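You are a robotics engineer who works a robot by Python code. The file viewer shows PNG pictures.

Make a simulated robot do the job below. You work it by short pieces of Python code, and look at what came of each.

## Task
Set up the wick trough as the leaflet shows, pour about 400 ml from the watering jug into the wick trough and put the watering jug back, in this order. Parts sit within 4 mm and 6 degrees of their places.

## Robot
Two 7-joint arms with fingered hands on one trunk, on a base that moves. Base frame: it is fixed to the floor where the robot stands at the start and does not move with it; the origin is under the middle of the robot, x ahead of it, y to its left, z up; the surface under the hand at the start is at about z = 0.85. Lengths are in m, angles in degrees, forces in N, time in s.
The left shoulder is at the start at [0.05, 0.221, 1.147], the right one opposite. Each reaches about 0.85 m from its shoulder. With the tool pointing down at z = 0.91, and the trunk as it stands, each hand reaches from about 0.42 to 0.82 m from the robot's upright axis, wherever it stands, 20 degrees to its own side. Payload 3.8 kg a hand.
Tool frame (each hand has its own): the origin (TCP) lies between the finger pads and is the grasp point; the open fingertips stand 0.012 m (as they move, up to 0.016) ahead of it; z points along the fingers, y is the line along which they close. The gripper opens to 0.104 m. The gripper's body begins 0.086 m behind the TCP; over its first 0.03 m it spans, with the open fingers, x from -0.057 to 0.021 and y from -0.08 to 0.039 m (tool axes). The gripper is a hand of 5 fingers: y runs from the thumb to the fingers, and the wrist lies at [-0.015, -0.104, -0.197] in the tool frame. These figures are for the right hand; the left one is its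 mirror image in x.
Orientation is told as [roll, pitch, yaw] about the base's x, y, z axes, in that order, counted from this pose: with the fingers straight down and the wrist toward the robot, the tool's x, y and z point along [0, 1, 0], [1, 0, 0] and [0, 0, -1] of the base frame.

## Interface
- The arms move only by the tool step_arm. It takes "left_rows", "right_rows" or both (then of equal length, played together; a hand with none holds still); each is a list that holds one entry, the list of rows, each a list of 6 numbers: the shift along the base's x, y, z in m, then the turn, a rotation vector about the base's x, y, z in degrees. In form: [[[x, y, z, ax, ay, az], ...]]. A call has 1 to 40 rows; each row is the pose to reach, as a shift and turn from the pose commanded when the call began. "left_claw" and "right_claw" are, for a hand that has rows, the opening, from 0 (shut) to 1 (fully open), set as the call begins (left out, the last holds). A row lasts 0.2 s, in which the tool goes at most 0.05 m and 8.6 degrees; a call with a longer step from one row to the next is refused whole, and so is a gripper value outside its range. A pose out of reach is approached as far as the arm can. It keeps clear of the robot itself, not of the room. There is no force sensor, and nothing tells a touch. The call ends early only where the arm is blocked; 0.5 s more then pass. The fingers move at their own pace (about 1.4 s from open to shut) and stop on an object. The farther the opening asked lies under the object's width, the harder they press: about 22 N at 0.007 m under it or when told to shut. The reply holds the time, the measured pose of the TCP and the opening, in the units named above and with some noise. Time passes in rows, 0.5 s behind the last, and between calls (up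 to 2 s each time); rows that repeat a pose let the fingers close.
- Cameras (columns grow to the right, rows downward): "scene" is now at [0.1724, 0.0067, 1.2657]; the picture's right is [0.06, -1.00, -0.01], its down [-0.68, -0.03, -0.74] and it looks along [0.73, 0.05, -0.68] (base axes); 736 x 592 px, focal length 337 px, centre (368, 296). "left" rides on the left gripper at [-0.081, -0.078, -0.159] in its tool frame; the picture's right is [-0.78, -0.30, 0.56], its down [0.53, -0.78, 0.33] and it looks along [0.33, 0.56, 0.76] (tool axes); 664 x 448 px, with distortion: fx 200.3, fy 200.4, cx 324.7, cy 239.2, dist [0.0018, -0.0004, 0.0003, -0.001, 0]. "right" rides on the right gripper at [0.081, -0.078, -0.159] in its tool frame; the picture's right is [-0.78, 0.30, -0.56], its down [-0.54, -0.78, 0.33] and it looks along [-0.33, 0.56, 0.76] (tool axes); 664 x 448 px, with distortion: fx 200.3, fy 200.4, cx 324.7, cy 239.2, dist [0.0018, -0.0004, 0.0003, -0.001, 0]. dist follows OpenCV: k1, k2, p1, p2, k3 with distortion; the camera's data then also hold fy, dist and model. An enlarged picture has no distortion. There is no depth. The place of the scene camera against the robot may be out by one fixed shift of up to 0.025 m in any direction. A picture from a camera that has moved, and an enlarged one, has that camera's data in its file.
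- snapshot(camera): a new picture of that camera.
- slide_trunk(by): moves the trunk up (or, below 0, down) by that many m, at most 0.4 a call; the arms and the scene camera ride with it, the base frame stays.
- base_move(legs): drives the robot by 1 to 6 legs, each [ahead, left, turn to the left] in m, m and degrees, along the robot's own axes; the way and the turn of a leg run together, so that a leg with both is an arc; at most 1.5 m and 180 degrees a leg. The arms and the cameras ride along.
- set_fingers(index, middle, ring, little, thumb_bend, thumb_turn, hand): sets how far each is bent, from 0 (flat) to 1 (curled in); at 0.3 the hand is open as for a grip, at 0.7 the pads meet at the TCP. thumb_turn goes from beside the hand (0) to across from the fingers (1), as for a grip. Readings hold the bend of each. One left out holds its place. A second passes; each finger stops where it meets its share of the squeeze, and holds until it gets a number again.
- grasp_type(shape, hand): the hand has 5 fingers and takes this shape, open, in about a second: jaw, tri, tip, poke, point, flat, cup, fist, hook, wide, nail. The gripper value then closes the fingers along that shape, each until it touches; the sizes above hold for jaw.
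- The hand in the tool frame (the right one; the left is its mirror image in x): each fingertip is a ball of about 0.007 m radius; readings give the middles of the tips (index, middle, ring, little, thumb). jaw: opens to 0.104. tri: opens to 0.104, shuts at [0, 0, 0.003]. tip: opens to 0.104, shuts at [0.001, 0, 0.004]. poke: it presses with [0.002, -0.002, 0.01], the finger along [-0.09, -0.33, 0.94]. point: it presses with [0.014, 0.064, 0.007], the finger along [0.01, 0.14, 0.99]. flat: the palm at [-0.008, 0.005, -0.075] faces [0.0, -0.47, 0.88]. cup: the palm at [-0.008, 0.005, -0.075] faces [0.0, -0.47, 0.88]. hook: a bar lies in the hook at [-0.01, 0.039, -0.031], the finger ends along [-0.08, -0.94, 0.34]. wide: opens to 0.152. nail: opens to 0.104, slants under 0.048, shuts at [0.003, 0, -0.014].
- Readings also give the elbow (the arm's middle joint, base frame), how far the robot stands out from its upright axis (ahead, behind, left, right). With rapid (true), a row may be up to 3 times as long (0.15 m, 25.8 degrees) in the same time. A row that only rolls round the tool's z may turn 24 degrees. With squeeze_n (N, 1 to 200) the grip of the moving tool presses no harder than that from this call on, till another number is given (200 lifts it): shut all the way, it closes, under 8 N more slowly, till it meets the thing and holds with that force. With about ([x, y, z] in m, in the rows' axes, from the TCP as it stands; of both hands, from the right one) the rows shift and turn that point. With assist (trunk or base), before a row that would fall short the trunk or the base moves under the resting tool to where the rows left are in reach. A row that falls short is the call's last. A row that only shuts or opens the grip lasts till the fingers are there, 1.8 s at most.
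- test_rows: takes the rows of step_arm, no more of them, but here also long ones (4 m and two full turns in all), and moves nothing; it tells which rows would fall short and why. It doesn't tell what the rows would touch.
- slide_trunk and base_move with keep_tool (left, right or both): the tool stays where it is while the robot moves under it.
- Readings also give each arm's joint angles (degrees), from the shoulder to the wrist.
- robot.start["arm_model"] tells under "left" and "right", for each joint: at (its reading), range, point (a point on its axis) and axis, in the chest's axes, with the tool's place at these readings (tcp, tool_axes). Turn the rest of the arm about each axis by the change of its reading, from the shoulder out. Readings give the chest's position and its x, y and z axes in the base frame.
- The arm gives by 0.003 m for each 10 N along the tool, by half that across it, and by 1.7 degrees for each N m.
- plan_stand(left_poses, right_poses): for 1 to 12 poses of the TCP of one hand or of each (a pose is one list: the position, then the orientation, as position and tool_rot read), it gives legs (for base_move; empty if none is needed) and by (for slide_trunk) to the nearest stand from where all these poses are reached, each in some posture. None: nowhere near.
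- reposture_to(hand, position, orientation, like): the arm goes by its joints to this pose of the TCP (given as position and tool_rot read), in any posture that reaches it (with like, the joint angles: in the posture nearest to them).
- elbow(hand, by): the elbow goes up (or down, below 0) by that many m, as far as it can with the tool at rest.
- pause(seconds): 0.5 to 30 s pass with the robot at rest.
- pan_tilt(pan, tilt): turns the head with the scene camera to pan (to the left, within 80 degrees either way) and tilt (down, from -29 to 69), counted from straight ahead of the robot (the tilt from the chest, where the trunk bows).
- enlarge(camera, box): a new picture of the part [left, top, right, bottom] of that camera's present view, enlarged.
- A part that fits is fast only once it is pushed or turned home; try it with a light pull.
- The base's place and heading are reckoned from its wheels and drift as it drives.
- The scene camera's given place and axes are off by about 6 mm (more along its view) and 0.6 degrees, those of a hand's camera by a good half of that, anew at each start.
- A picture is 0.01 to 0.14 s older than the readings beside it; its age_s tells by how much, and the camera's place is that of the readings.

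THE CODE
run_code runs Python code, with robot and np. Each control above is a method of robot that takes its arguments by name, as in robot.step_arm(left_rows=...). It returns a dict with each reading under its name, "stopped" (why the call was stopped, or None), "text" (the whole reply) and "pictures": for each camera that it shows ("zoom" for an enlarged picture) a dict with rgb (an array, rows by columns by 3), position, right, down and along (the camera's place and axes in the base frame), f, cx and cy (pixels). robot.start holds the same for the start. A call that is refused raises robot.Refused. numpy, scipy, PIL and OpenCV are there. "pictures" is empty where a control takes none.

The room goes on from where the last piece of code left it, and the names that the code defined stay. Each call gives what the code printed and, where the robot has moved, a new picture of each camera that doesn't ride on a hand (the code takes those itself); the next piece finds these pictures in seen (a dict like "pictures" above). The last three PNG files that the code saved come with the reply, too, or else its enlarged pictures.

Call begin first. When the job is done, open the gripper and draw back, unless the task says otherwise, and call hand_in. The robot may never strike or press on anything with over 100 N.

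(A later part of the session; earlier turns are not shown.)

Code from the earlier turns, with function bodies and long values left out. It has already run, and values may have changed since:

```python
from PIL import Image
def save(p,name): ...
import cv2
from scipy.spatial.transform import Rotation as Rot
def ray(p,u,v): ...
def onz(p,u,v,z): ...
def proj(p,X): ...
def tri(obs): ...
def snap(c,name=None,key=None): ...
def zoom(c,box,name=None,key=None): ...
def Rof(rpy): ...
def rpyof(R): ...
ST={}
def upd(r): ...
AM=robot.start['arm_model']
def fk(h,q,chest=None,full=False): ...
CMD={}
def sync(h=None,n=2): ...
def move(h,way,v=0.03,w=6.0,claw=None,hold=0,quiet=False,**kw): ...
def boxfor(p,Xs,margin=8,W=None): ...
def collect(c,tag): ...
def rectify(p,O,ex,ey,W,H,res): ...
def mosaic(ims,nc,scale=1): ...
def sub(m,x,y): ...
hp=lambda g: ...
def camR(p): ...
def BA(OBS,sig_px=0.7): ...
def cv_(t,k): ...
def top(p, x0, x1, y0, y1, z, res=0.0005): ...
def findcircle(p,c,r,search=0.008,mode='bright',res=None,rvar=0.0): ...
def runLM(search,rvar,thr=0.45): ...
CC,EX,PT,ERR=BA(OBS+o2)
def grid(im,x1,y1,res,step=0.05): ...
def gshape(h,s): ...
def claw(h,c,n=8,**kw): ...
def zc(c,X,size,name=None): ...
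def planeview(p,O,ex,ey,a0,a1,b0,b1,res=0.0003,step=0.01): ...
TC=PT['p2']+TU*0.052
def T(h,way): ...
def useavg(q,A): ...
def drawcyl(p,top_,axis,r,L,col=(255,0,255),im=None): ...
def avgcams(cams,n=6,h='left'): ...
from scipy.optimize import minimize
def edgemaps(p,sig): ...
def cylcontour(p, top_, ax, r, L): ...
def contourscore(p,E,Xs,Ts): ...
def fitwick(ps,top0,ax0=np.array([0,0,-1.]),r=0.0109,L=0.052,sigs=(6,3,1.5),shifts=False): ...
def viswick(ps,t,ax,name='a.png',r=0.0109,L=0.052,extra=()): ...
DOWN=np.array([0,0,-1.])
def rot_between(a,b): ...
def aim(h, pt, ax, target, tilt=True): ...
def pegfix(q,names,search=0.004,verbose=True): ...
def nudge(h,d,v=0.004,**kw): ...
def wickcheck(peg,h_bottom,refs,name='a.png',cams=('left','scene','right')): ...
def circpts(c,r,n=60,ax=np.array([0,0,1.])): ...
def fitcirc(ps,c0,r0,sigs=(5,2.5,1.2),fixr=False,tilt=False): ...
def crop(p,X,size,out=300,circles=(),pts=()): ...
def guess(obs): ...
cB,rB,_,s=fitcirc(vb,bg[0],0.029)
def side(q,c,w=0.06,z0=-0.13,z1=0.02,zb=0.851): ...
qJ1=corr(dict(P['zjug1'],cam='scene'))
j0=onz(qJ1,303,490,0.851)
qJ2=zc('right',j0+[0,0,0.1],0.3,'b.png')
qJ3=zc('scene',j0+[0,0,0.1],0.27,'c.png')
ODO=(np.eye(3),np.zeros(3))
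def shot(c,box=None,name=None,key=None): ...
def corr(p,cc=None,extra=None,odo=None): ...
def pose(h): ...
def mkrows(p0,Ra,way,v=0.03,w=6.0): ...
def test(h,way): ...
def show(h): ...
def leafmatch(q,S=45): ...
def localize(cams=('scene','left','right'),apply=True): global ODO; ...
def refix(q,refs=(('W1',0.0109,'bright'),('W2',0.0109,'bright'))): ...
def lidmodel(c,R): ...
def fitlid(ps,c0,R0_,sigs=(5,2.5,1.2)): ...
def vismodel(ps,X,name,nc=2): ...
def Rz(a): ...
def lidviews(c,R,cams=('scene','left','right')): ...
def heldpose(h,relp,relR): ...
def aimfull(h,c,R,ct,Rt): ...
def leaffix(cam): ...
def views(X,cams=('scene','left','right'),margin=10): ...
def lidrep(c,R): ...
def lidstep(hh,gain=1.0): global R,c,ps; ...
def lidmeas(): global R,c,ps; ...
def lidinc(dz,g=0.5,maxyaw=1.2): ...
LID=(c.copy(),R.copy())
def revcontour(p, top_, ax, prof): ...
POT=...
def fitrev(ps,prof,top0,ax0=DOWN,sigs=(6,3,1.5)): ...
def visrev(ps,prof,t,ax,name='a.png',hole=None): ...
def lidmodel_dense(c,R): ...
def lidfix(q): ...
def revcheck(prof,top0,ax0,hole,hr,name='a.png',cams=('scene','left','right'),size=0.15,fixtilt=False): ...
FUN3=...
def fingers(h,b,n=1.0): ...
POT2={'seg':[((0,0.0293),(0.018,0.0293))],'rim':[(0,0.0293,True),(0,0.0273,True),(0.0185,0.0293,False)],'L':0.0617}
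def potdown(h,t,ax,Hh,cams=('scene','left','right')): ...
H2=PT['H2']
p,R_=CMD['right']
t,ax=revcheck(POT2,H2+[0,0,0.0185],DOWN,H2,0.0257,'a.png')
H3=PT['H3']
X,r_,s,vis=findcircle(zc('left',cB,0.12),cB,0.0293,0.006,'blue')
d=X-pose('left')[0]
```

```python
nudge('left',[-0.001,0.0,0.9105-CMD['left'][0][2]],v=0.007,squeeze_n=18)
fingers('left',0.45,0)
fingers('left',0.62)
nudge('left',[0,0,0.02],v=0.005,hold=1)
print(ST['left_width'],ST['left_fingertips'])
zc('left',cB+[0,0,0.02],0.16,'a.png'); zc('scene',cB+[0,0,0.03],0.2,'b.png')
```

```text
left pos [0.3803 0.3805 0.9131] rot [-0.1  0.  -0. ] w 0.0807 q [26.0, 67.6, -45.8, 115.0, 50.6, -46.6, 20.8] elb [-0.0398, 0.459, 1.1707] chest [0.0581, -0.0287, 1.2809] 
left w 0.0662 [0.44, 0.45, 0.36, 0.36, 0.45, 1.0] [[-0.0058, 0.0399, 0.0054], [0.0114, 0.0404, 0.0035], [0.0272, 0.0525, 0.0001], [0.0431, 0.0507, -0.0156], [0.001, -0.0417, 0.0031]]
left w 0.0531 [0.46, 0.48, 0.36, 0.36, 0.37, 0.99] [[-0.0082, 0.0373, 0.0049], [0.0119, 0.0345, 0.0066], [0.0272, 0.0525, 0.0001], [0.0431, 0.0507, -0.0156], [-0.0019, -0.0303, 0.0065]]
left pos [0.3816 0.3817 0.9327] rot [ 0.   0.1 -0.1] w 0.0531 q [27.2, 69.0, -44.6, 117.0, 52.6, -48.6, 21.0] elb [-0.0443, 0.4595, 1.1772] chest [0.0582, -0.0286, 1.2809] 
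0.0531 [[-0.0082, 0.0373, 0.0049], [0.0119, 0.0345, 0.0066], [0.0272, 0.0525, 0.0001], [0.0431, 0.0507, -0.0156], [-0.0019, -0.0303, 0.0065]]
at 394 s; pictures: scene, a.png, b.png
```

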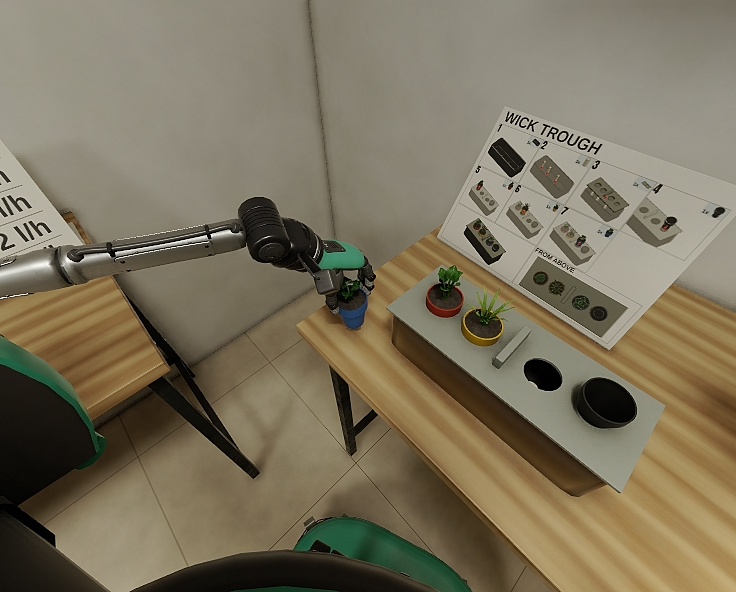

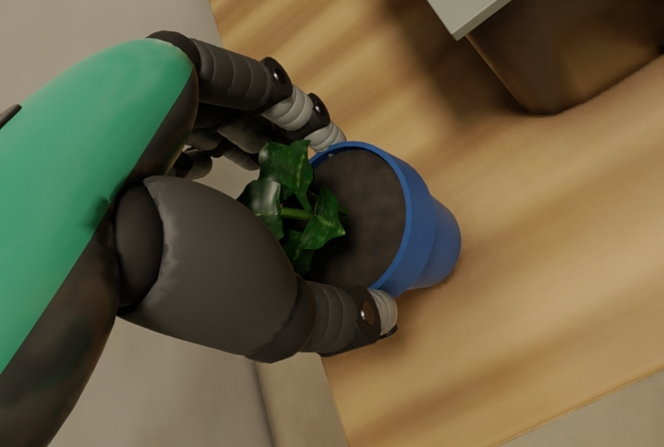

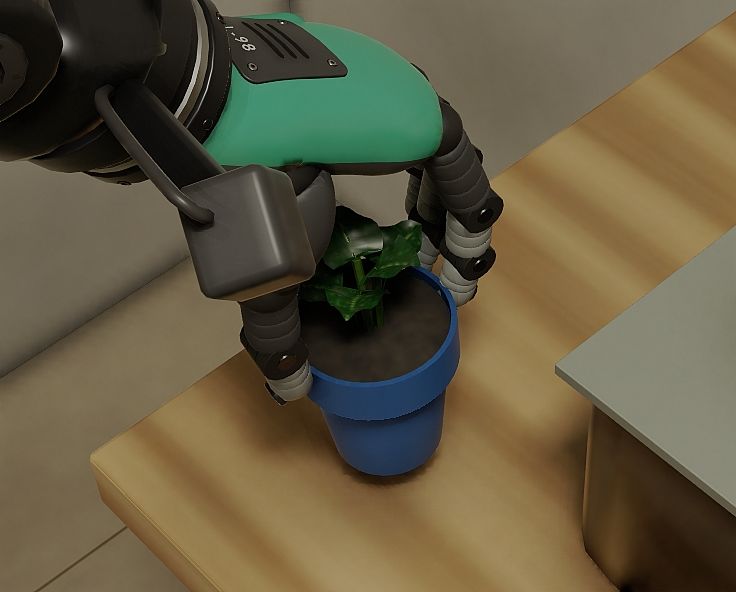

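```python
move('right',([0.56,-0.21,1.08],[0,0,55]),v=0.04,quiet=True)
p,R_=CMD['left']
move('left',[(p+[0,0,0.12],R_),([0.44,0.36,1.125],[0,0,-7]),([0.485,0.2,1.125],[0,0,-7]),([H3[0]-0.003,H3[1],1.115],[0,0,-7]),([H3[0]-0.003,H3[1],1.045],[0,0,-7])],v=0.018,w=4,hold=1)
print(ST['left_width'],ST['left_fingertips'])
upd(robot.pan_tilt(pan=-10,tilt=42))
p,_=pose('left')
t,ax=revcheck(POT,p+[0.003,0.0,0.001],DOWN,H3,0.0257,'a.png')
```

```text
left pos [0.4858 0.0776 1.0467] rot [-0.2  0.  -7. ] w 0.0529 q [60.0, 19.3, -67.1, 113.3, 37.4, -85.9, 47.1] elb [0.201, 0.3578, 1.1425] chest [0.0599, -0.0299, 1.2803] 
0.0529 [[-0.0082, 0.0373, 0.0049], [0.0119, 0.0345, 0.0066], [0.0272, 0.0525, 0.0001], [0.0431, 0.0507, -0.0156], [-0.0021, -0.0297, 0.0052]]
scene [ 1.  -2.4] left [-0.4 -0.3] right [-0.4  1.3] 
top-hole [-0.2 -2.1 90.7] bottom-hole [ 1.  -5.3 29.1] tilt [ 1.1 -2.9] 3.43
at 404 s; pictures: scene, a.png
```

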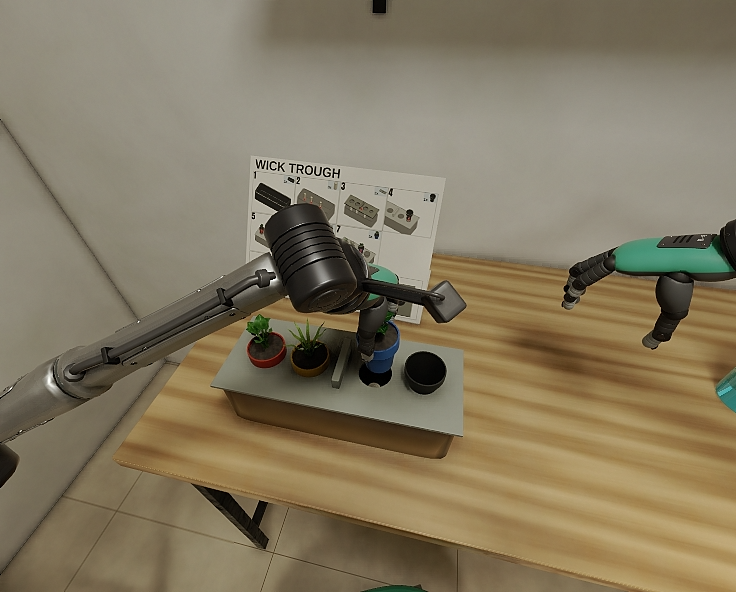

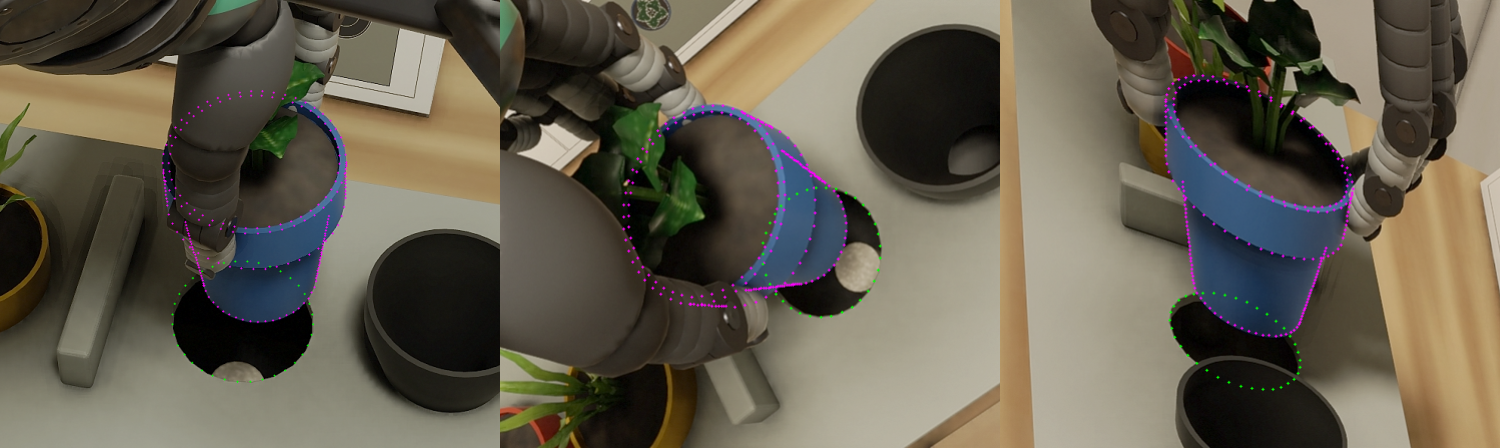

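```python
t,ax=potdown('left',t,ax,H3)
d=t-H3
if np.linalg.norm(d[:2])<0.0015 and abs(d[2]-0.0225)<0.002:
    nudge('left',[-d[0]*0.7,-d[1]*0.7,-(d[2]-0.0176)],v=0.0015,hold=1,quiet=True)
    t,ax=revcheck(POT2,H3+[0,0,0.0185],DOWN,H3,0.0257,'b.png'); print('lag',(pose('left')[0]-CMD['left'][0])[2])
    if (t-H3)[2]<0.0198:
        fingers('left',0.39,1.0)
        t,ax=revcheck(POT2,H3+[0,0,0.0185],DOWN,H3,0.0257,'a.png')
show('left')
```

```text
scene [ 1.  -2.4] left [ 0.4 -0.4] right [-0.5  1.4] 
top-hole [ 0.6  0.1 46.3] bottom-hole [  1.2   0.6 -15.4] tilt [0.6 0.4] 3.08
scene [0.8 1.4] left [-0.7  0. ] right [-0.4  1.4] 
top-hole [ 1.   1.9 19.8] bottom-hole [  1.3   1.2 -41.9] tilt [ 0.4 -0.6] 2.37
left pos [0.487  0.0796 0.9772] rot [ 2.6  1.3 -6.9] w 0.0529 q [56.4, 19.6, -73.7, 109.3, 30.9, -80.4, 47.6] elb [0.1903, 0.3555, 1.1207] chest [0.0591, -0.0285, 1.2794]
at 408 s; pictures: scene, a.png
```

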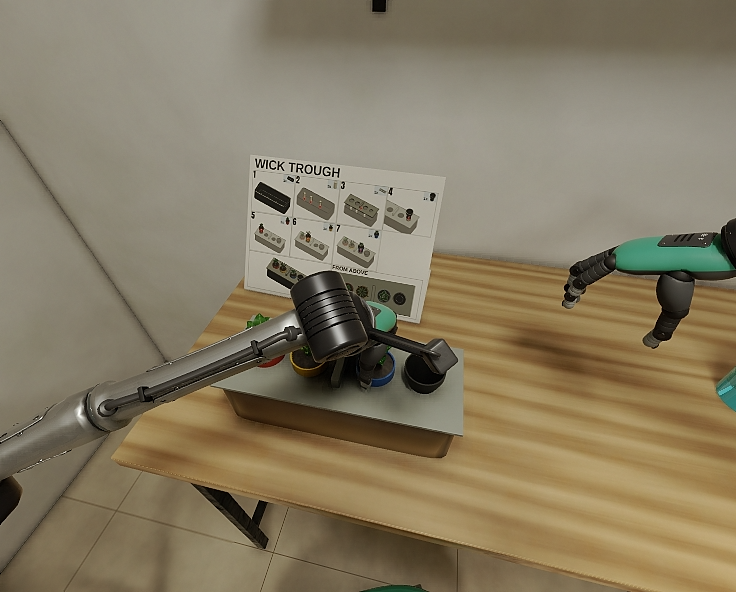

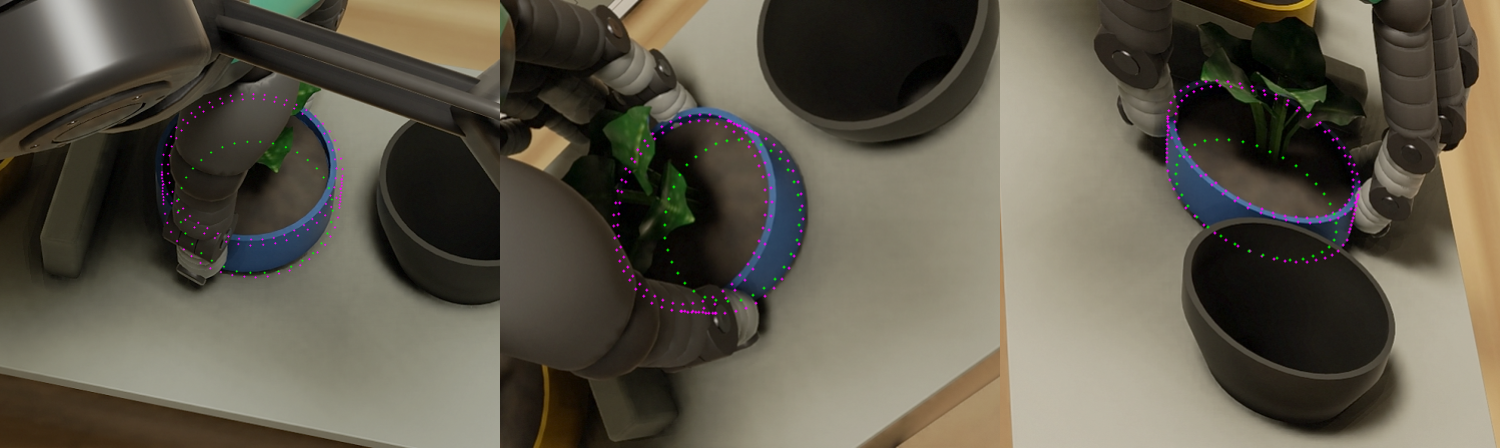

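```python
LR=('left','right')
t,ax=revcheck(POT2,H3+[0,0,0.0225],DOWN,H3,0.0257,'c.png',cams=LR,fixtilt=True)
d=t-H3
if np.linalg.norm(d[:2])<0.0015 and abs(d[2]-0.0225)<0.002:
    nudge('left',[-d[0]*0.7,-d[1]*0.7,-(d[2]-0.0176)],v=0.0015,hold=1,quiet=True)
    t,ax=revcheck(POT2,H3+[0,0,0.0185],DOWN,H3,0.0257,'b.png',cams=LR,fixtilt=True); print('lag',(pose('left')[0]-CMD['left'][0])[2])
    if (t-H3)[2]<0.0198:
        fingers('left',0.39,1.0)
        t,ax=revcheck(POT2,H3+[0,0,0.0185],DOWN,H3,0.0257,'a.png',cams=LR)
show('left')
```

```text
left [-0.7  0. ] right [-0.4  1.4] 
top-hole [ 0.6 -0.8 22.4] bottom-hole [  0.6  -0.8 -39.3] tilt [0. 0.] 2.99
left [0.3 0.8] right [-0.4  1.3] 
top-hole [ 0.   0.4 18.6] bottom-hole [  0.    0.4 -43.1] tilt [0. 0.] 3.0
lag 0.003243239565310474
left w 0.0803 [0.39, 0.39, 0.36, 0.36, 0.4, 1.0] [[-0.0065, 0.0473, 0.0038], [0.0111, 0.0478, 0.0047], [0.0272, 0.0525, 0.0001], [0.0431, 0.0507, -0.0156], [0.0018, -0.0477, 0.003]]
left [0.1 3.7] right [-0.5  1.4] 
top-hole [ 0.4  4.4 15.9] bottom-hole [  0.9   5.9 -45.8] tilt [0.5 1.4] 3.46
left pos [0.4872 0.0805 0.9734] rot [ 2.6  1.3 -6.9] w 0.0803 q [56.0, 19.9, -73.9, 109.1, 30.5, -79.9, 47.6] elb [0.1869, 0.3511, 1.1186] chest [0.059, -0.0286, 1.2794]
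at 411 s; pictures: scene, c.png, b.png, a.png
```

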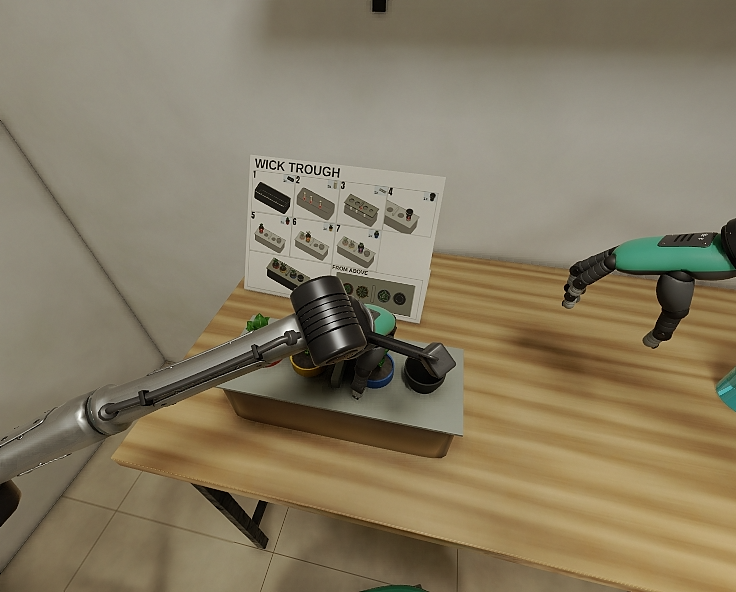

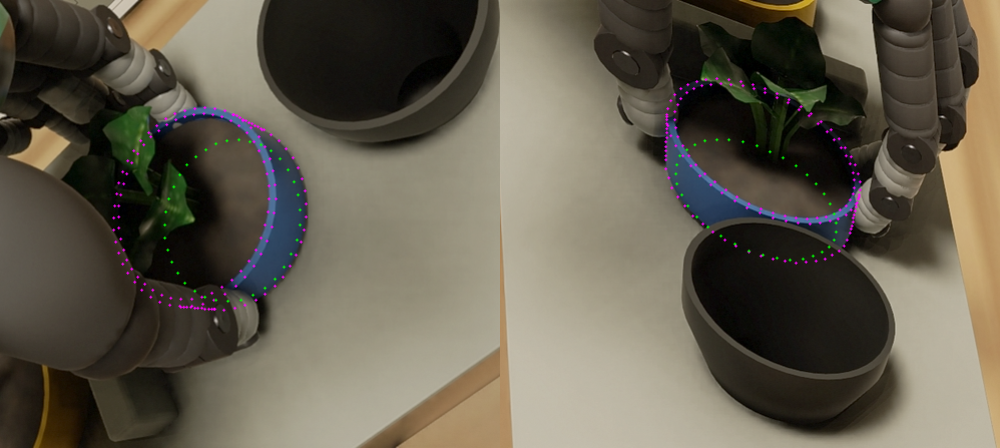

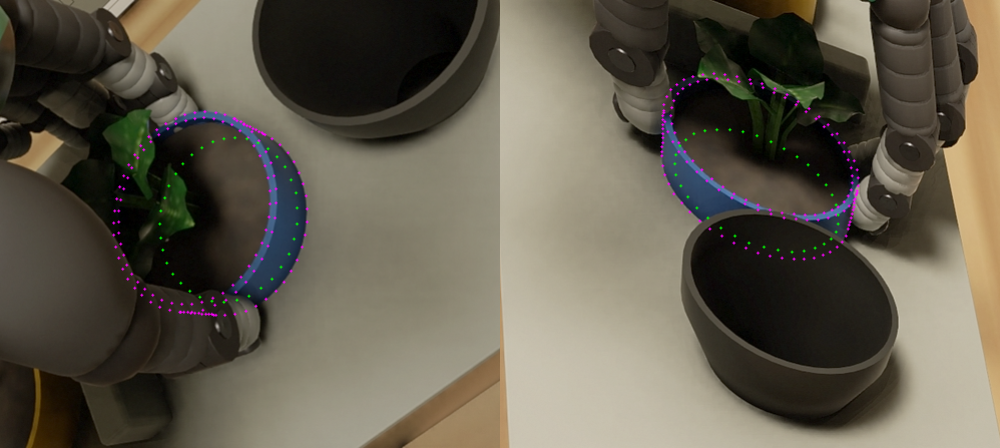

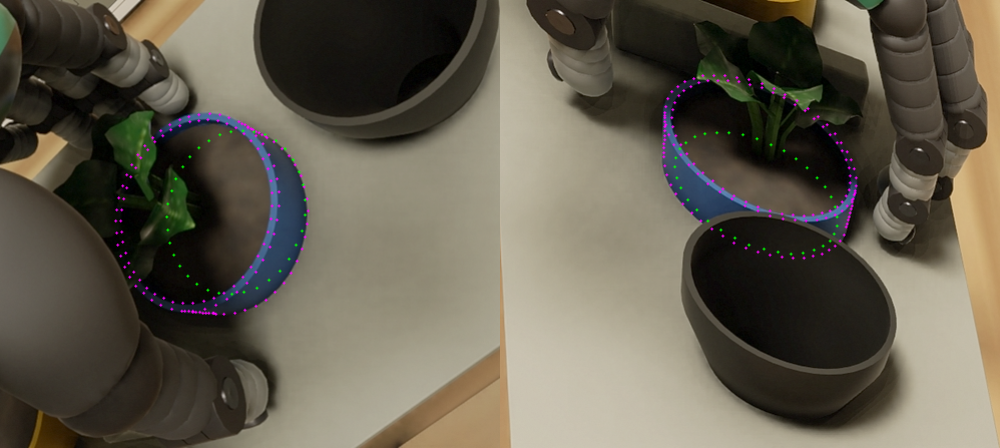

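```python
nudge('left',[0,0,0.08],v=0.01,quiet=True,squeeze_n=200)
p,R_=CMD['left']
move('left',[(p+[0,0,0.06],R_),([0.48,0.38,1.16],[0,0,-25])],v=0.035,w=8)
move('right',([0.50,-0.17,1.15],[0,0,40]),v=0.04,quiet=True)
upd(robot.pan_tilt(pan=-10,tilt=38))
def lidedge(c,R):
    X,Tn=lidmodel_dense(c,R); return X[240:],Tn[240:]
def assembly(cams=('scene','left','right')):
    EXs={cam:leaffix(cam) for cam in cams}; print({k:(v is not None) for k,v in EXs.items()})
    def zz(cam,X,size):
        f=corr(shot(cam),None,EXs[cam]); b=boxfor(f,np.array([X+np.array([a,b_,c_])*size/2 for a in(-1,1) for b_ in(-1,1) for c_ in(-.5,.5)]),margin=0)
        return None if b is None else corr(shot(cam,b),None,EXs[cam])
    ps=[q for q in [zz(cam,LID[0]+LID[1]@np.array([u,0,0]),0.2) for cam in cams for u in(-0.1,0.1)] if q is not None]
    x=np.zeros(6); get=lambda x:(LID[0]+x[:3]*0.001,Rot.from_rotvec(x[3:]*0.008).as_matrix()@LID[1])
    for sg in (3,1.5):
        Es=[edgemaps(p,sg) for p in ps]
        x=minimize(lambda x:-sum(contourscore(p,E,*lidedge(*get(x))) for p,E in zip(ps,Es)),x,method='Nelder-Mead',options={'initial_simplex':np.vstack([x,x+np.eye(6)*sg/4]),'xatol':0.03,'fatol':1e-4,'maxfev':500}).x
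    c,R=get(x); lidrep(c,R); ims=[];out={}
    for n,u,prof,hh in [('red',-0.1248,POT2,0.0185),('yellow',-0.052,POT2,0.0185),('blue',0.052,POT2,0.0185),('funnel',0.1248,FUN3,0.034)]:
        Hh=c+R@np.array([u,0,0]); qs=[q for q in [zz(cam,Hh+[0,0,hh/2],0.09) for cam in cams] if q is not None]
        t,ax,s=fitrev(qs,prof,Hh+[0,0,hh],sigs=(4,2,1.2)); print(n,np.round((t-Hh)*1000,1),'tilt',np.round(np.degrees(ax[:2]),1),round(s,2)); out[n]=t
        for q in (qs+qs)[:3]: ims.append(crop(q,t-[0,0,hh/2],0.11,out=280,circles=[(t,0.0293 if n!='funnel' else 0.03,-ax)]))
    Image.fromarray(mosaic([ims[3*j+i] for i in range(3) for j in range(4)],4)).save('a.png'); return c,R,out
c,R,out=assembly()
zc('scene',np.r_[TC[:2],0.95],0.42,'b.png')
```

```text
left pos [0.48  0.381 1.162] rot [ -0.3   0.  -25. ] w 0.08 q [64.6, 45.8, -38.6, 92.9, 80.5, -84.9, -14.6] elb [0.1091, 0.4496, 1.203] chest [0.0593, -0.0286, 1.2808] 
{'scene': True, 'left': True, 'right': True}
lid along,across,up mm [ 0.6 -0.4 -0.1] rot [0.07 0.09 0.03]
red [ 0.7 -0.6 18.5] tilt [0.5 0.1] 4.11
yellow [-0.7 -0.8 18.5] tilt [0.4 0.2] 4.7
blue [ 0.   1.1 18.7] tilt [1.1 0.1] 3.97
funnel [ 0.1 -0.5 35. ] tilt [ 0.  -0.1] 3.69
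at 418 s; pictures: scene, a.png, b.png
```

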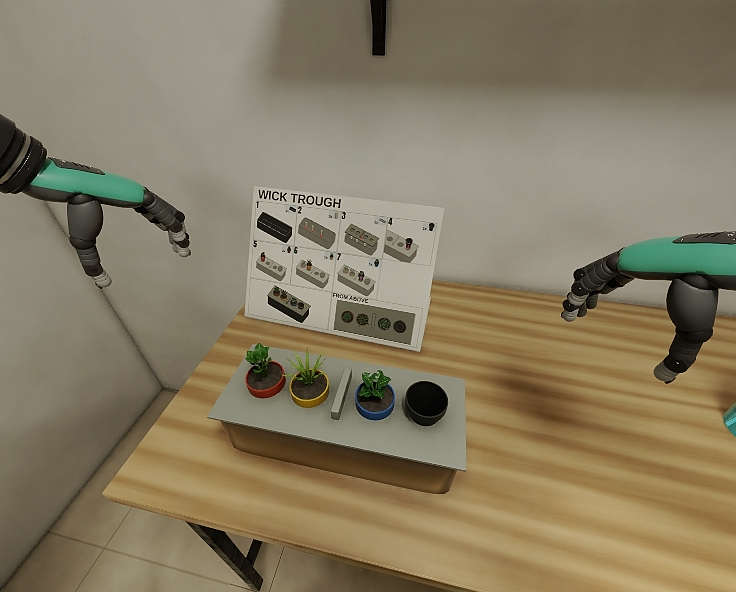

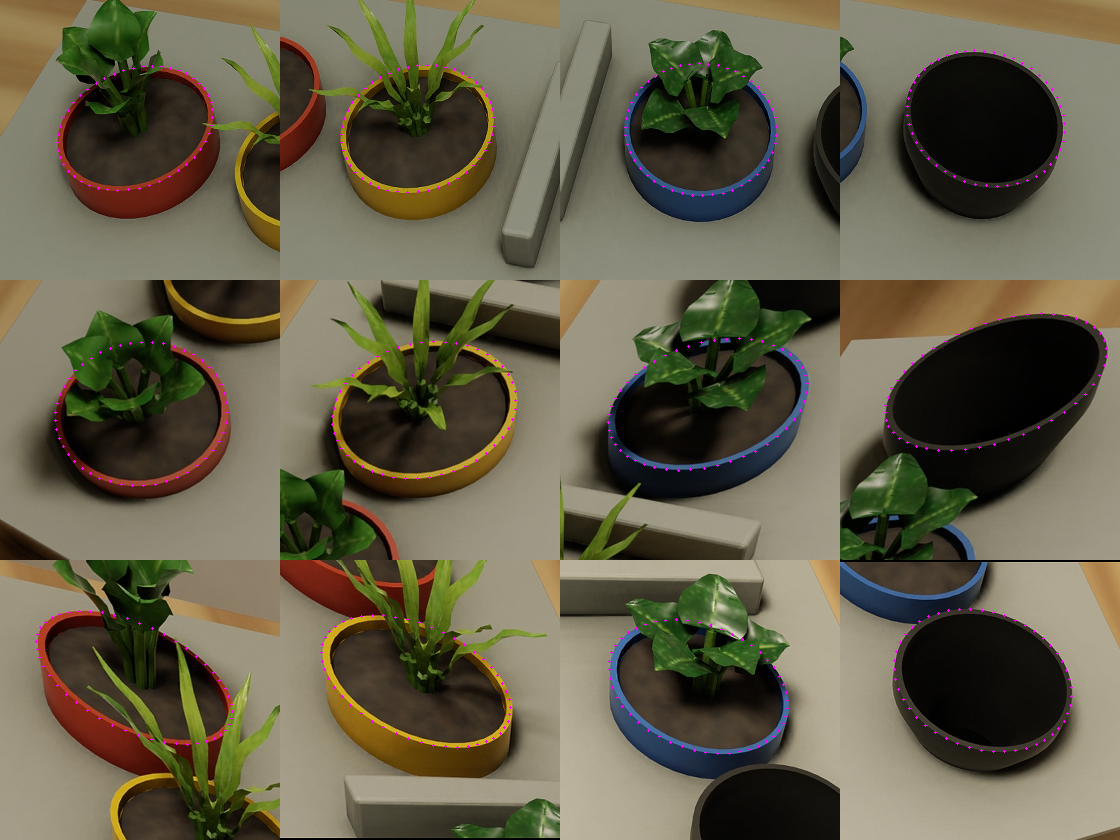

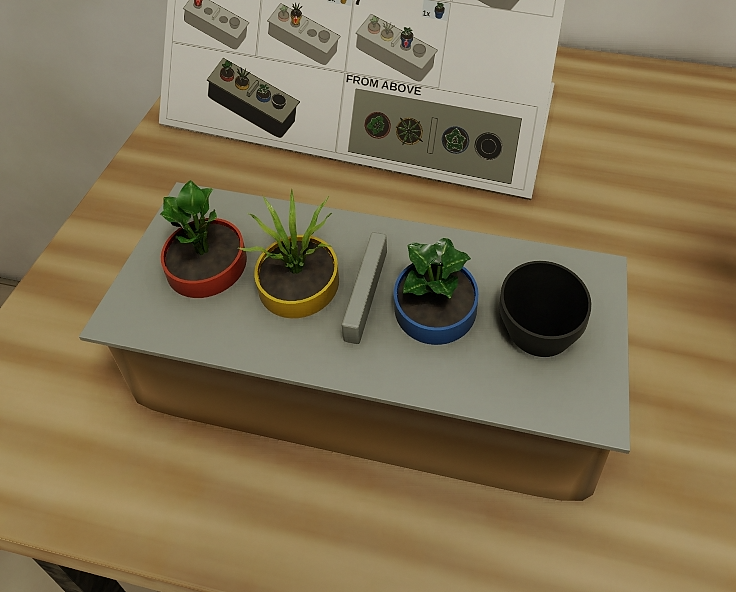

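```python
FT=out['funnel'].copy(); FT[2]=0.9893
move('right',([0.52,-0.05,1.24],[0,0,30]),v=0.04,w=8,quiet=True)
move('left',([0.42,0.40,1.22],[0,0,0]),v=0.04,w=8,quiet=True)
r=upd(robot.base_move(legs=[[0,0,-25],[-0.05,-0.26,0]])); print(r['stopped'],ST['robot x, y, heading']); sync(n=1)
move('left',([0.42,0.20,1.2],[0,0,10]),v=0.04,w=8)
move('right',([0.42,-0.36,1.24],[0,-10,-10]),v=0.04,w=8)
upd(robot.pan_tilt(pan=25,tilt=35))
localize(); localize(apply=False)
```

```text
None [0.0282, -0.2774, -0.2]
left pos [0.4195 0.2    1.1999] rot [-0.1  0.  10. ] w 0.08 q [52.5, 112.7, -40.0, 114.0, 95.8, -60.7, 21.0] elb [-0.0099, 0.2159, 1.3559] chest [0.0094, -0.2799, 1.2799] 
right pos [ 0.4199 -0.3587  1.2387] rot [  0.1 -10.  -10. ] w 0.0804 q [-19.2, 147.0, 55.5, 132.1, 90.6, -69.2, 100.4] elb [0.1553, -0.6406, 1.5143] chest [0.0093, -0.2803, 1.2795] 
scene 58; left 57; right 19; loc dx,dy mm [ 0.4432 -1.6829] dth -0.53 med res 0.15 nuis [ 0.4  0.1  0.2  0.4  0.5 -0.2 -0.7 -0.5  0.8 -0.9 -0.1  0.1  0.3  0.4 -0.6  0.5  0.5 -0.5]
scene 58; left 57; right 25; loc dx,dy mm [ 0.3657 -0.5754] dth 0.07 med res 0.13 nuis [ 0.2  0.4  0.1  0.6  0.6 -0.3 -0.7 -0.4  0.7 -0.6 -0.  -0.   0.5 -0.   0.1  0.4  1.3 -0.1]
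at 431 s; pictures: scene, 1639_zoom.png, 1641_zoom.png, 1643_zoom.png
```

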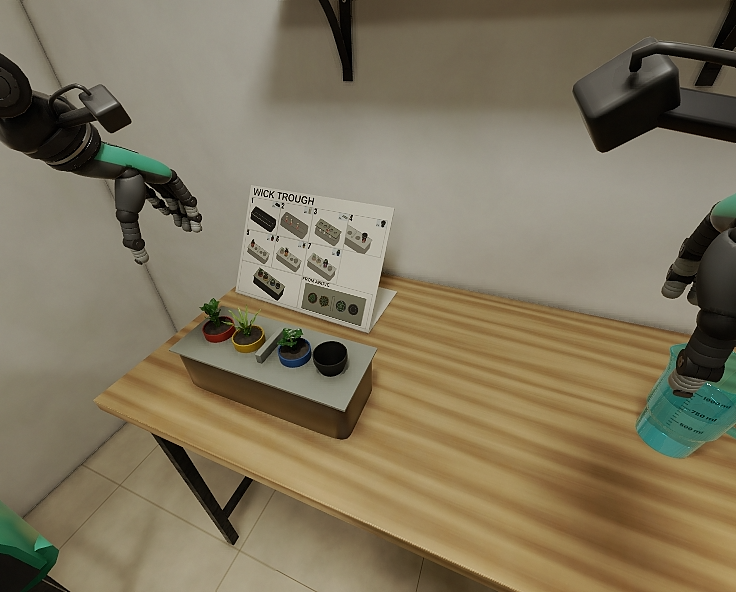

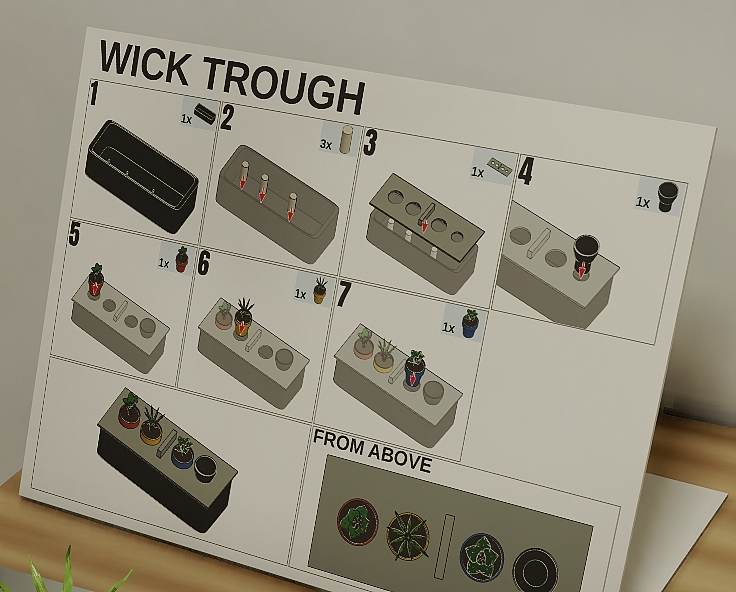

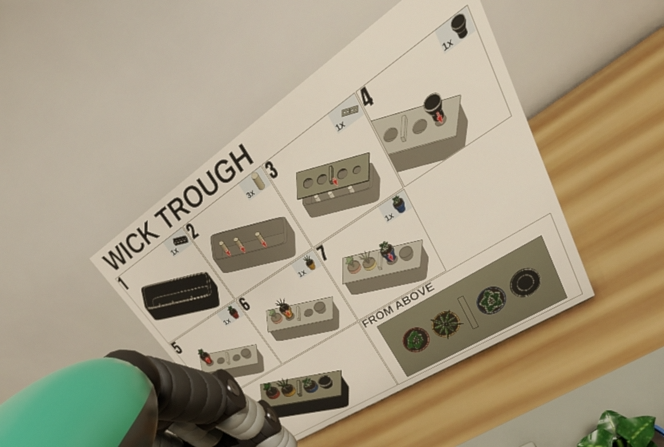

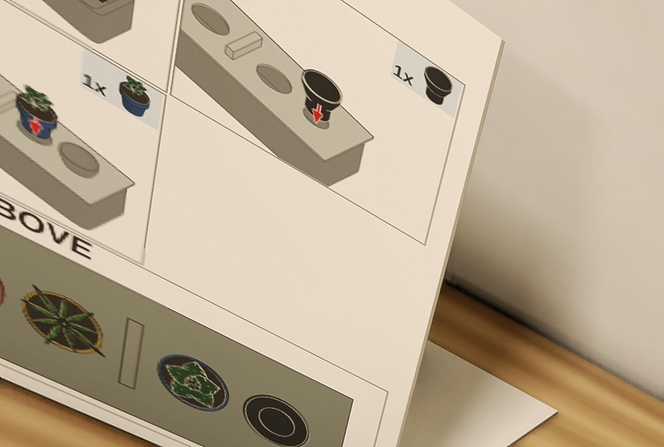

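```python
def toodo(p,R):
    return [float(a) for a in ODO[0].T@(np.array(p,float)-ODO[1])],[float(a) for a in rpyof(ODO[0].T@R)]
def repo(h,p,R,like):
    R=Rof(R) if np.shape(R)==(3,) else R
    pp,oo=toodo(p,R); r=upd(robot.reposture_to(hand=h,position=pp,orientation=oo,like=[float(a) for a in like])); sync(h,1); show(h); return r
repo('right',[0.48,-0.66,1.25],[0,0,0],[85,65,-60,110,70,-85,35])
upd(robot.pan_tilt(pan=-25,tilt=30))
JV=[qJ1,qJ2,qJ3]
JV.append(zc('right',j0+[0,0,0.1],0.3,'a.png'))
move('right',([0.52,-0.76,1.2],[0,0,30]),v=0.04)
upd(robot.pause(seconds=0.5))
JV.append(zc('right',j0+[0,0,0.1],0.3,'b.png'))
JV.append(zc('scene',j0+[0,0,0.1],0.27,'c.png'))
```

```text
right pos [ 0.48   -0.6599  1.2496] rot [-0.2 -0.1 -0.1] w 0.0804 q [76.5, 82.4, -45.3, 110.0, 81.6, -85.3, 25.5] elb [0.1106, -0.7903, 1.2836] chest [0.0067, -0.2803, 1.2831] 
right pos [ 0.5211 -0.7609  1.1985] rot [ 0.2 -0.2 30.3] w 0.0804 q [71.4, 76.8, -45.1, 77.4, 99.3, -81.6, -30.9] elb [0.1343, -0.7796, 1.2691] chest [0.0067, -0.2804, 1.2831]
at 440 s; pictures: scene, a.png, b.png, c.png
```

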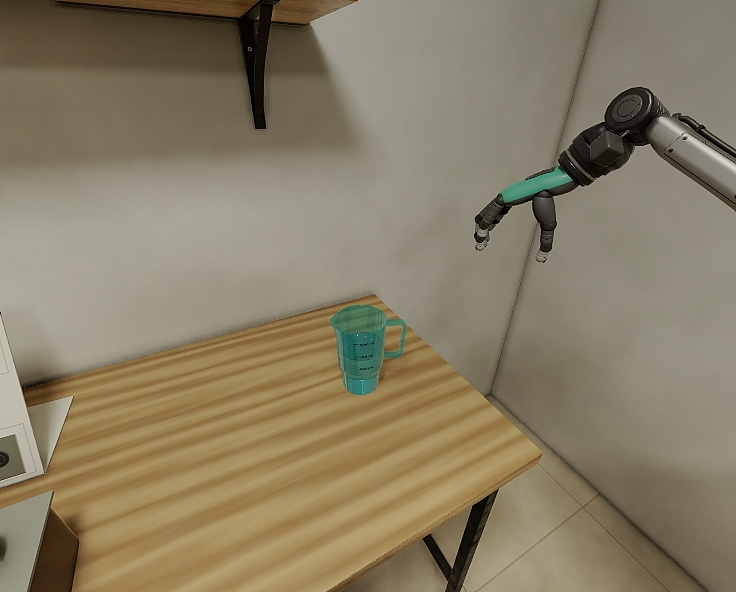

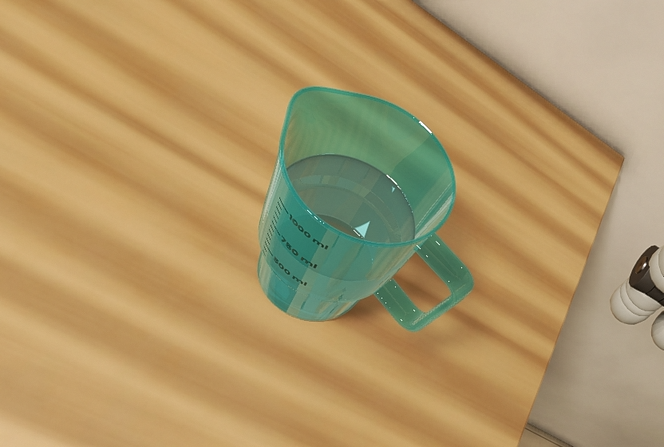

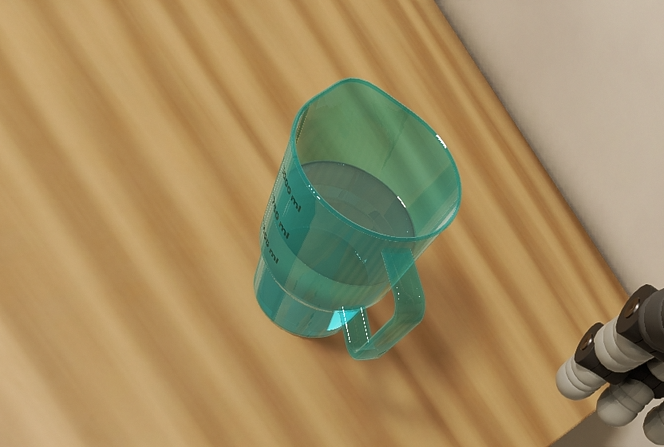

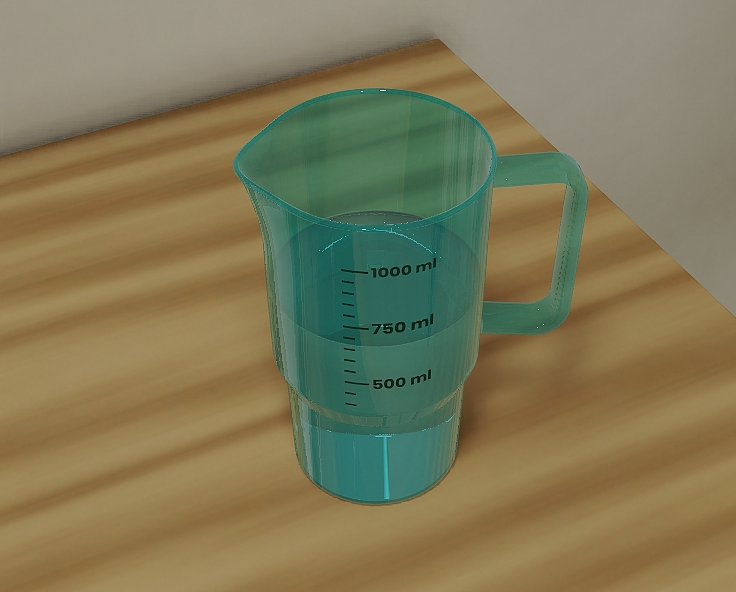

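```python
sp,e=tri([(JV[0],187,184),(JV[2],239,162),(JV[3],303,88),(JV[4],352,78),(JV[5],233,164)]);print('spout',sp,e)
zt=sp[2]
def rimfit(q,pts,z):
    X=np.array([onz(q,u,v,z) for u,v in pts]); A=np.c_[2*X[:,:2],np.ones(len(X))]; s=np.linalg.lstsq(A,(X[:,:2]**2).sum(1),rcond=None)[0]; return s[:2],np.sqrt(s[2]+s[:2]@s[:2])
print(rimfit(JV[3],[(456,185),(432,134),(418,243),(385,247),(330,226),(290,182)],zt),rimfit(JV[4],[(461,188),(444,141),(420,236),(375,235),(320,200)],zt),rimfit(JV[5],[(380,88),(497,155),(470,203),(380,229),(300,217),(450,104)],zt))
c0,r0=rimfit(JV[5],[(380,88),(497,155),(470,203),(380,229),(300,217),(450,104)],zt)
cJ,rJ,_,s=fitcirc([JV[0],JV[2],JV[3],JV[4],JV[5]],np.r_[c0,zt],r0);print('rim',cJ,rJ,s)
print('foot',rimfit(JV[5],[(297,455),(320,489),(380,506),(440,487),(460,455)],0.851),rimfit(JV[2],[(286,460),(310,499),(370,517),(432,499),(455,460)],0.851))
SD=sp-cJ;SD[2]=0;print('spout dist',np.linalg.norm(SD),'dir',np.degrees(np.arctan2(SD[1],SD[0])));SD/=np.linalg.norm(SD);SN=np.array([-SD[1],SD[0],0])
J0=np.r_[cJ[:2],0.851]
a=planeview(JV[5],J0,-SD,DOWN,-0.08,0.12,-0.24,0.04,res=0.0003)
b=side(JV[5],J0,w=0.1,z0=-0.24,z1=0.04); b=cv2.resize(b,(a.shape[1],a.shape[0]))
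Image.fromarray(np.hstack([a,b])).save('a.png')
Image.fromarray(mosaic([planeview(q,cJ,-SD,SN,-0.08,0.12,-0.08,0.08,res=0.0003) for q in (JV[3],JV[4])],2)).save('b.png')
```

```text
spout [ 0.6833 -0.4954  1.0305] [0.001174079544505006, 0.0016120049030686502, 0.001564966931838425, 0.003012171340272128, 0.000985213693044664]
(array([ 0.6652, -0.5569]), np.float64(0.05184950030432999)) (array([ 0.6646, -0.554 ]), np.float64(0.053885455433875774)) (array([ 0.6633, -0.5533]), np.float64(0.053539089953076185))
rim [ 0.6673 -0.5556  1.0288] 0.05240761280148574 3.823236584366456
foot (array([ 0.667 , -0.5576]), np.float64(0.041245826866060556)) (array([ 0.6673, -0.557 ]), np.float64(0.041030753896689254))
spout dist 0.06229807791079617 dir 75.04271491990878
at 440 s; pictures: a.png, b.png
```

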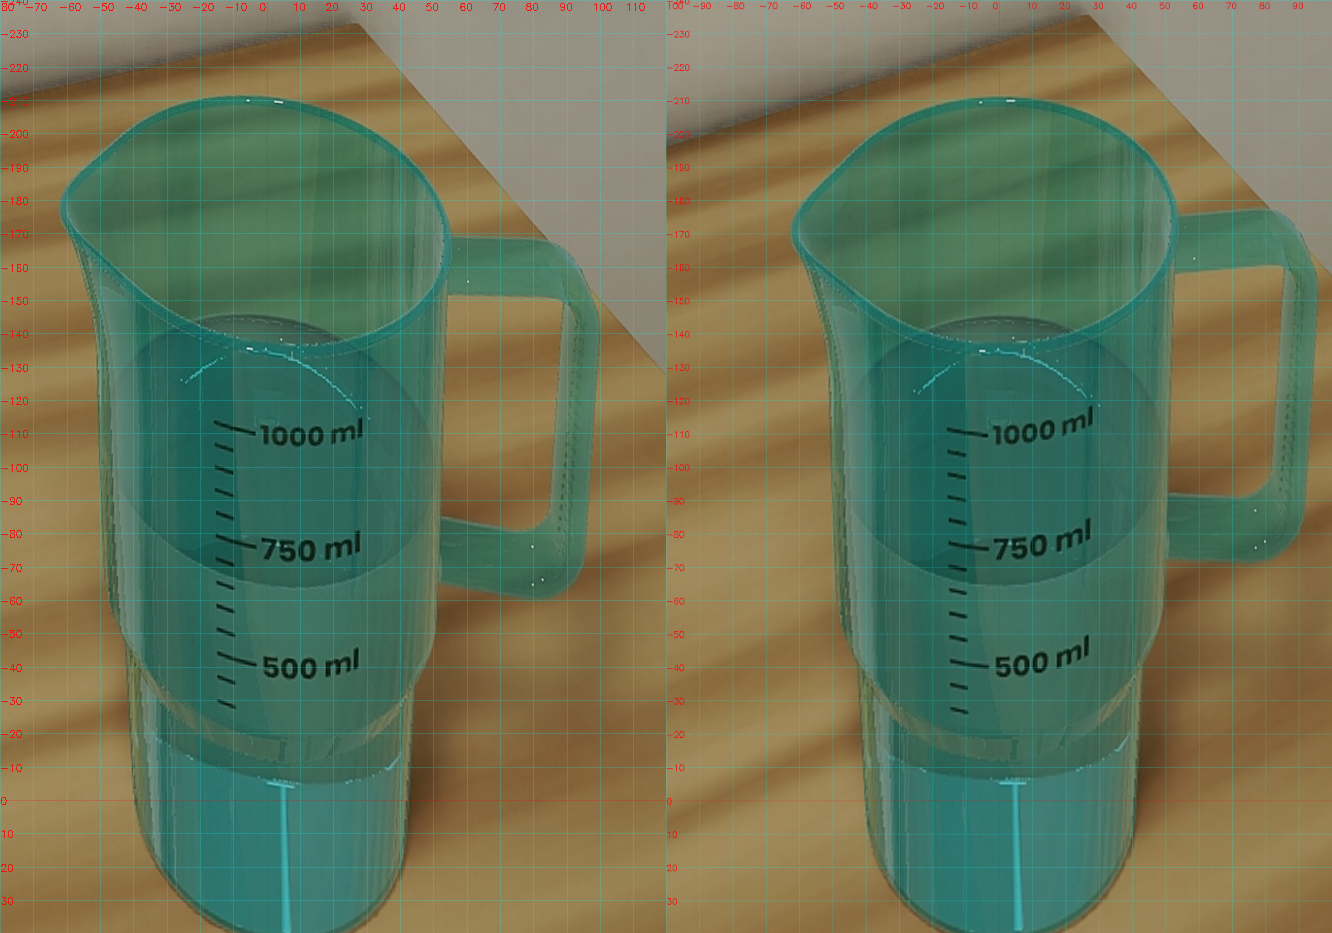

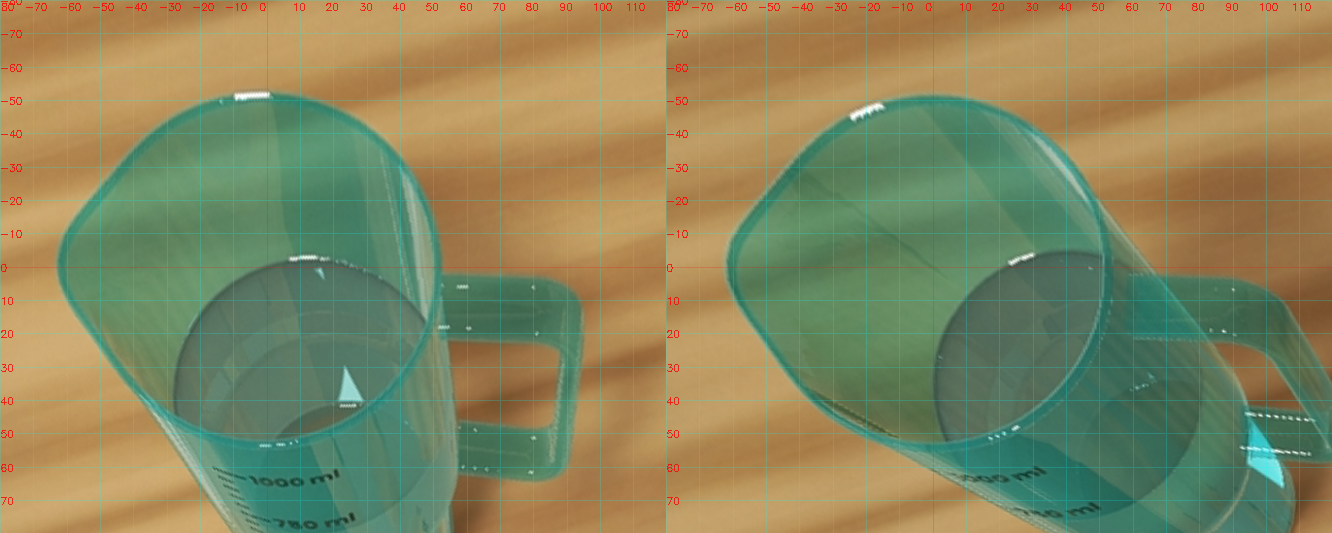

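```python
JC=np.array([0.6672,-0.5563,0.851]); JA=75.0
def jugR(head,tilt=0): return Rz(head)@Rot.from_euler('y',tilt,degrees=True).as_matrix()   # jug frame: x spout, z up
def graspin(ang=115.,h=0.098,zc=-0.014,pitch=0.):
    # tool pose in the jug frame; approach heading = -ang from the spout direction
    a=np.radians(-ang); z=np.array([np.cos(a),np.sin(a),0]); x=np.array([0,0,-1.]); y=np.cross(z,x)
    R=np.c_[x,y,z]; R=Rot.from_rotvec(y*np.radians(pitch)).as_matrix()@R
    return np.array([0,0,h])-R[:,2]*zc,R
LIP=np.array([0.0615,0,0.178])
def tool_from_jug(o,Rj,G): return o+Rj@G[0],Rj@G[1]
def pourpose(lip,head,tilt,G):
    Rj=jugR(head,tilt); return tool_from_jug(lip-Rj@LIP,Rj,G)
def chestfor(bx,by,hd,cz):
    ang=np.interp(cz,[1.152,1.275,1.355],[8.1,1.94,0.25]); cx=np.interp(cz,[1.152,1.275,1.355],[0.011,-0.02,-0.0285])
    return np.array([bx,by,0])+Rz(hd)@np.array([cx,0,cz]),Rz(hd)@Rot.from_euler('y',ang,degrees=True).as_matrix()
def fkj(h,q,chest):
    m=AM[h];Rc=np.eye(3);tc=np.zeros(3);pts=[];axs=[]
    for i in range(7):
        a=np.array(m['axis'][i]);a=a/np.linalg.norm(a);pt=np.array(m['point'][i])
        pts.append(Rc@pt+tc);axs.append(Rc@a)
        Ri=cv2.Rodrigues(a*np.radians(q[i]-m['at'][i]))[0]
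        tc=Rc@(pt-Ri@pt)+tc; Rc=Rc@Ri
    cp,cR_=chest; p=cp+cR_@(Rc@np.array(m['tcp'])+tc); R=cR_@Rc@np.array(m['tool_axes']).T
    pts=cp+np.array(pts)@cR_.T; axs=np.array(axs)@cR_.T
    return p,R,pts,np.vstack([np.cross(axs,p-pts).T,axs.T])
RNG=np.array(AM['left']['range']);MID=RNG.mean(1);HALF=(RNG[:,1]-RNG[:,0])/2
def ik(h,p,R,q0,chest,it=40,k=1.0):
    q=np.array(q0,float)
    for i in range(it):
        pp,RR,pts,J=fkj(h,q,chest); e=np.r_[p-pp,0.3*cv2.Rodrigues(R@RR.T)[0].ravel()]; J=J*np.array([1,1,1,.3,.3,.3])[:,None]
        Ji=J.T@np.linalg.inv(J@J.T+1e-4*np.eye(6)); u=(q-MID)/HALF
        dq=np.degrees(Ji@e)+(np.eye(7)-Ji@J)@(-k*8*u**5)*(i<it-5); s=max(1,abs(dq).max()/20)
        q=np.clip(q+dq/s,RNG[:,0],RNG[:,1])
    pp,RR,pts,J=fkj(h,q,chest); e=np.r_[p-pp,0.3*cv2.Rodrigues(R@RR.T)[0].ravel()]
    return q,np.linalg.norm(e),pts
G=graspin()
def pathposes(G,head=93):
    pg,Rg=tool_from_jug(JC,jugR(JA),G); lip=FT+np.array([0,-0.01,0.035])
    L=[(pg-Rg[:,2]*0.1,Rg),(pg,Rg),(pg+[0,0,0.08],Rg),tool_from_jug(np.array([0.56,-0.35,0.93]),jugR((JA+head)/2),G),tool_from_jug(np.array([0.505,-0.17,0.93]),jugR(head),G)]
    return L+[pourpose(lip+np.array([0,-0.04,0.04])*(t<45),head,t,G) for t in (25,50,65,78)]
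seeds=[[30,30,-30,90,0,0,0],[30,30,-30,90,90,-60,-60],[30,30,-30,90,-90,60,90],[40,50,-50,90,60,60,60],[40,50,-50,90,-60,-60,-60],[20,20,0,90,-120,50,60],[20,20,0,90,120,50,-120],[20,20,0,90,0,-60,120]]
def evalstand(bx,by,hd,cz,G,head=93,verbose=False):
    ch=chestfor(bx,by,hd,cz); L=pathposes(G,head); best=None
    for s in seeds:
        q=s;qs=[];ok=True
        for p,R in L:
            q,e,pts=ik('left',p,R,q,ch,it=30)
            if e>0.003: ok=False;break
            qs.append((q.copy(),pts[3],pts[5]))
        if ok:
            m=min((HALF-abs(a-MID)).min() for a,_,_ in qs)
            if best is None or m>best[0]: best=(m,qs)
    if verbose and best:
        for a,el,w in best[1]: print(np.round(a),el,w)
    return None if best is None else round(best[0],1)
print(rpyof(tool_from_jug(JC,jugR(JA),G)[1]))
for cz in (1.28,1.18):
  for bx in (0.0,-0.06):
    print(cz,bx,[(by,evalstand(bx,by,0,cz,G)) for by in (-0.25,-0.35,-0.45,-0.55)])
```

```text
[-90.   0.  50.]
1.28 0.0 [(-0.25, None), (-0.35, None), (-0.45, None), (-0.55, np.float64(22.3))]
1.28 -0.06 [(-0.25, None), (-0.35, None), (-0.45, None), (-0.55, None)]
1.18 0.0 [(-0.25, None), (-0.35, None), (-0.45, np.float64(6.6)), (-0.55, np.float64(11.5))]
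1.18 -0.06 [(-0.25, None), (-0.35, None), (-0.45, np.float64(13.3)), (-0.55, np.float64(15.3))]
at 440 s; pictures: none, as the robot has not moved
```

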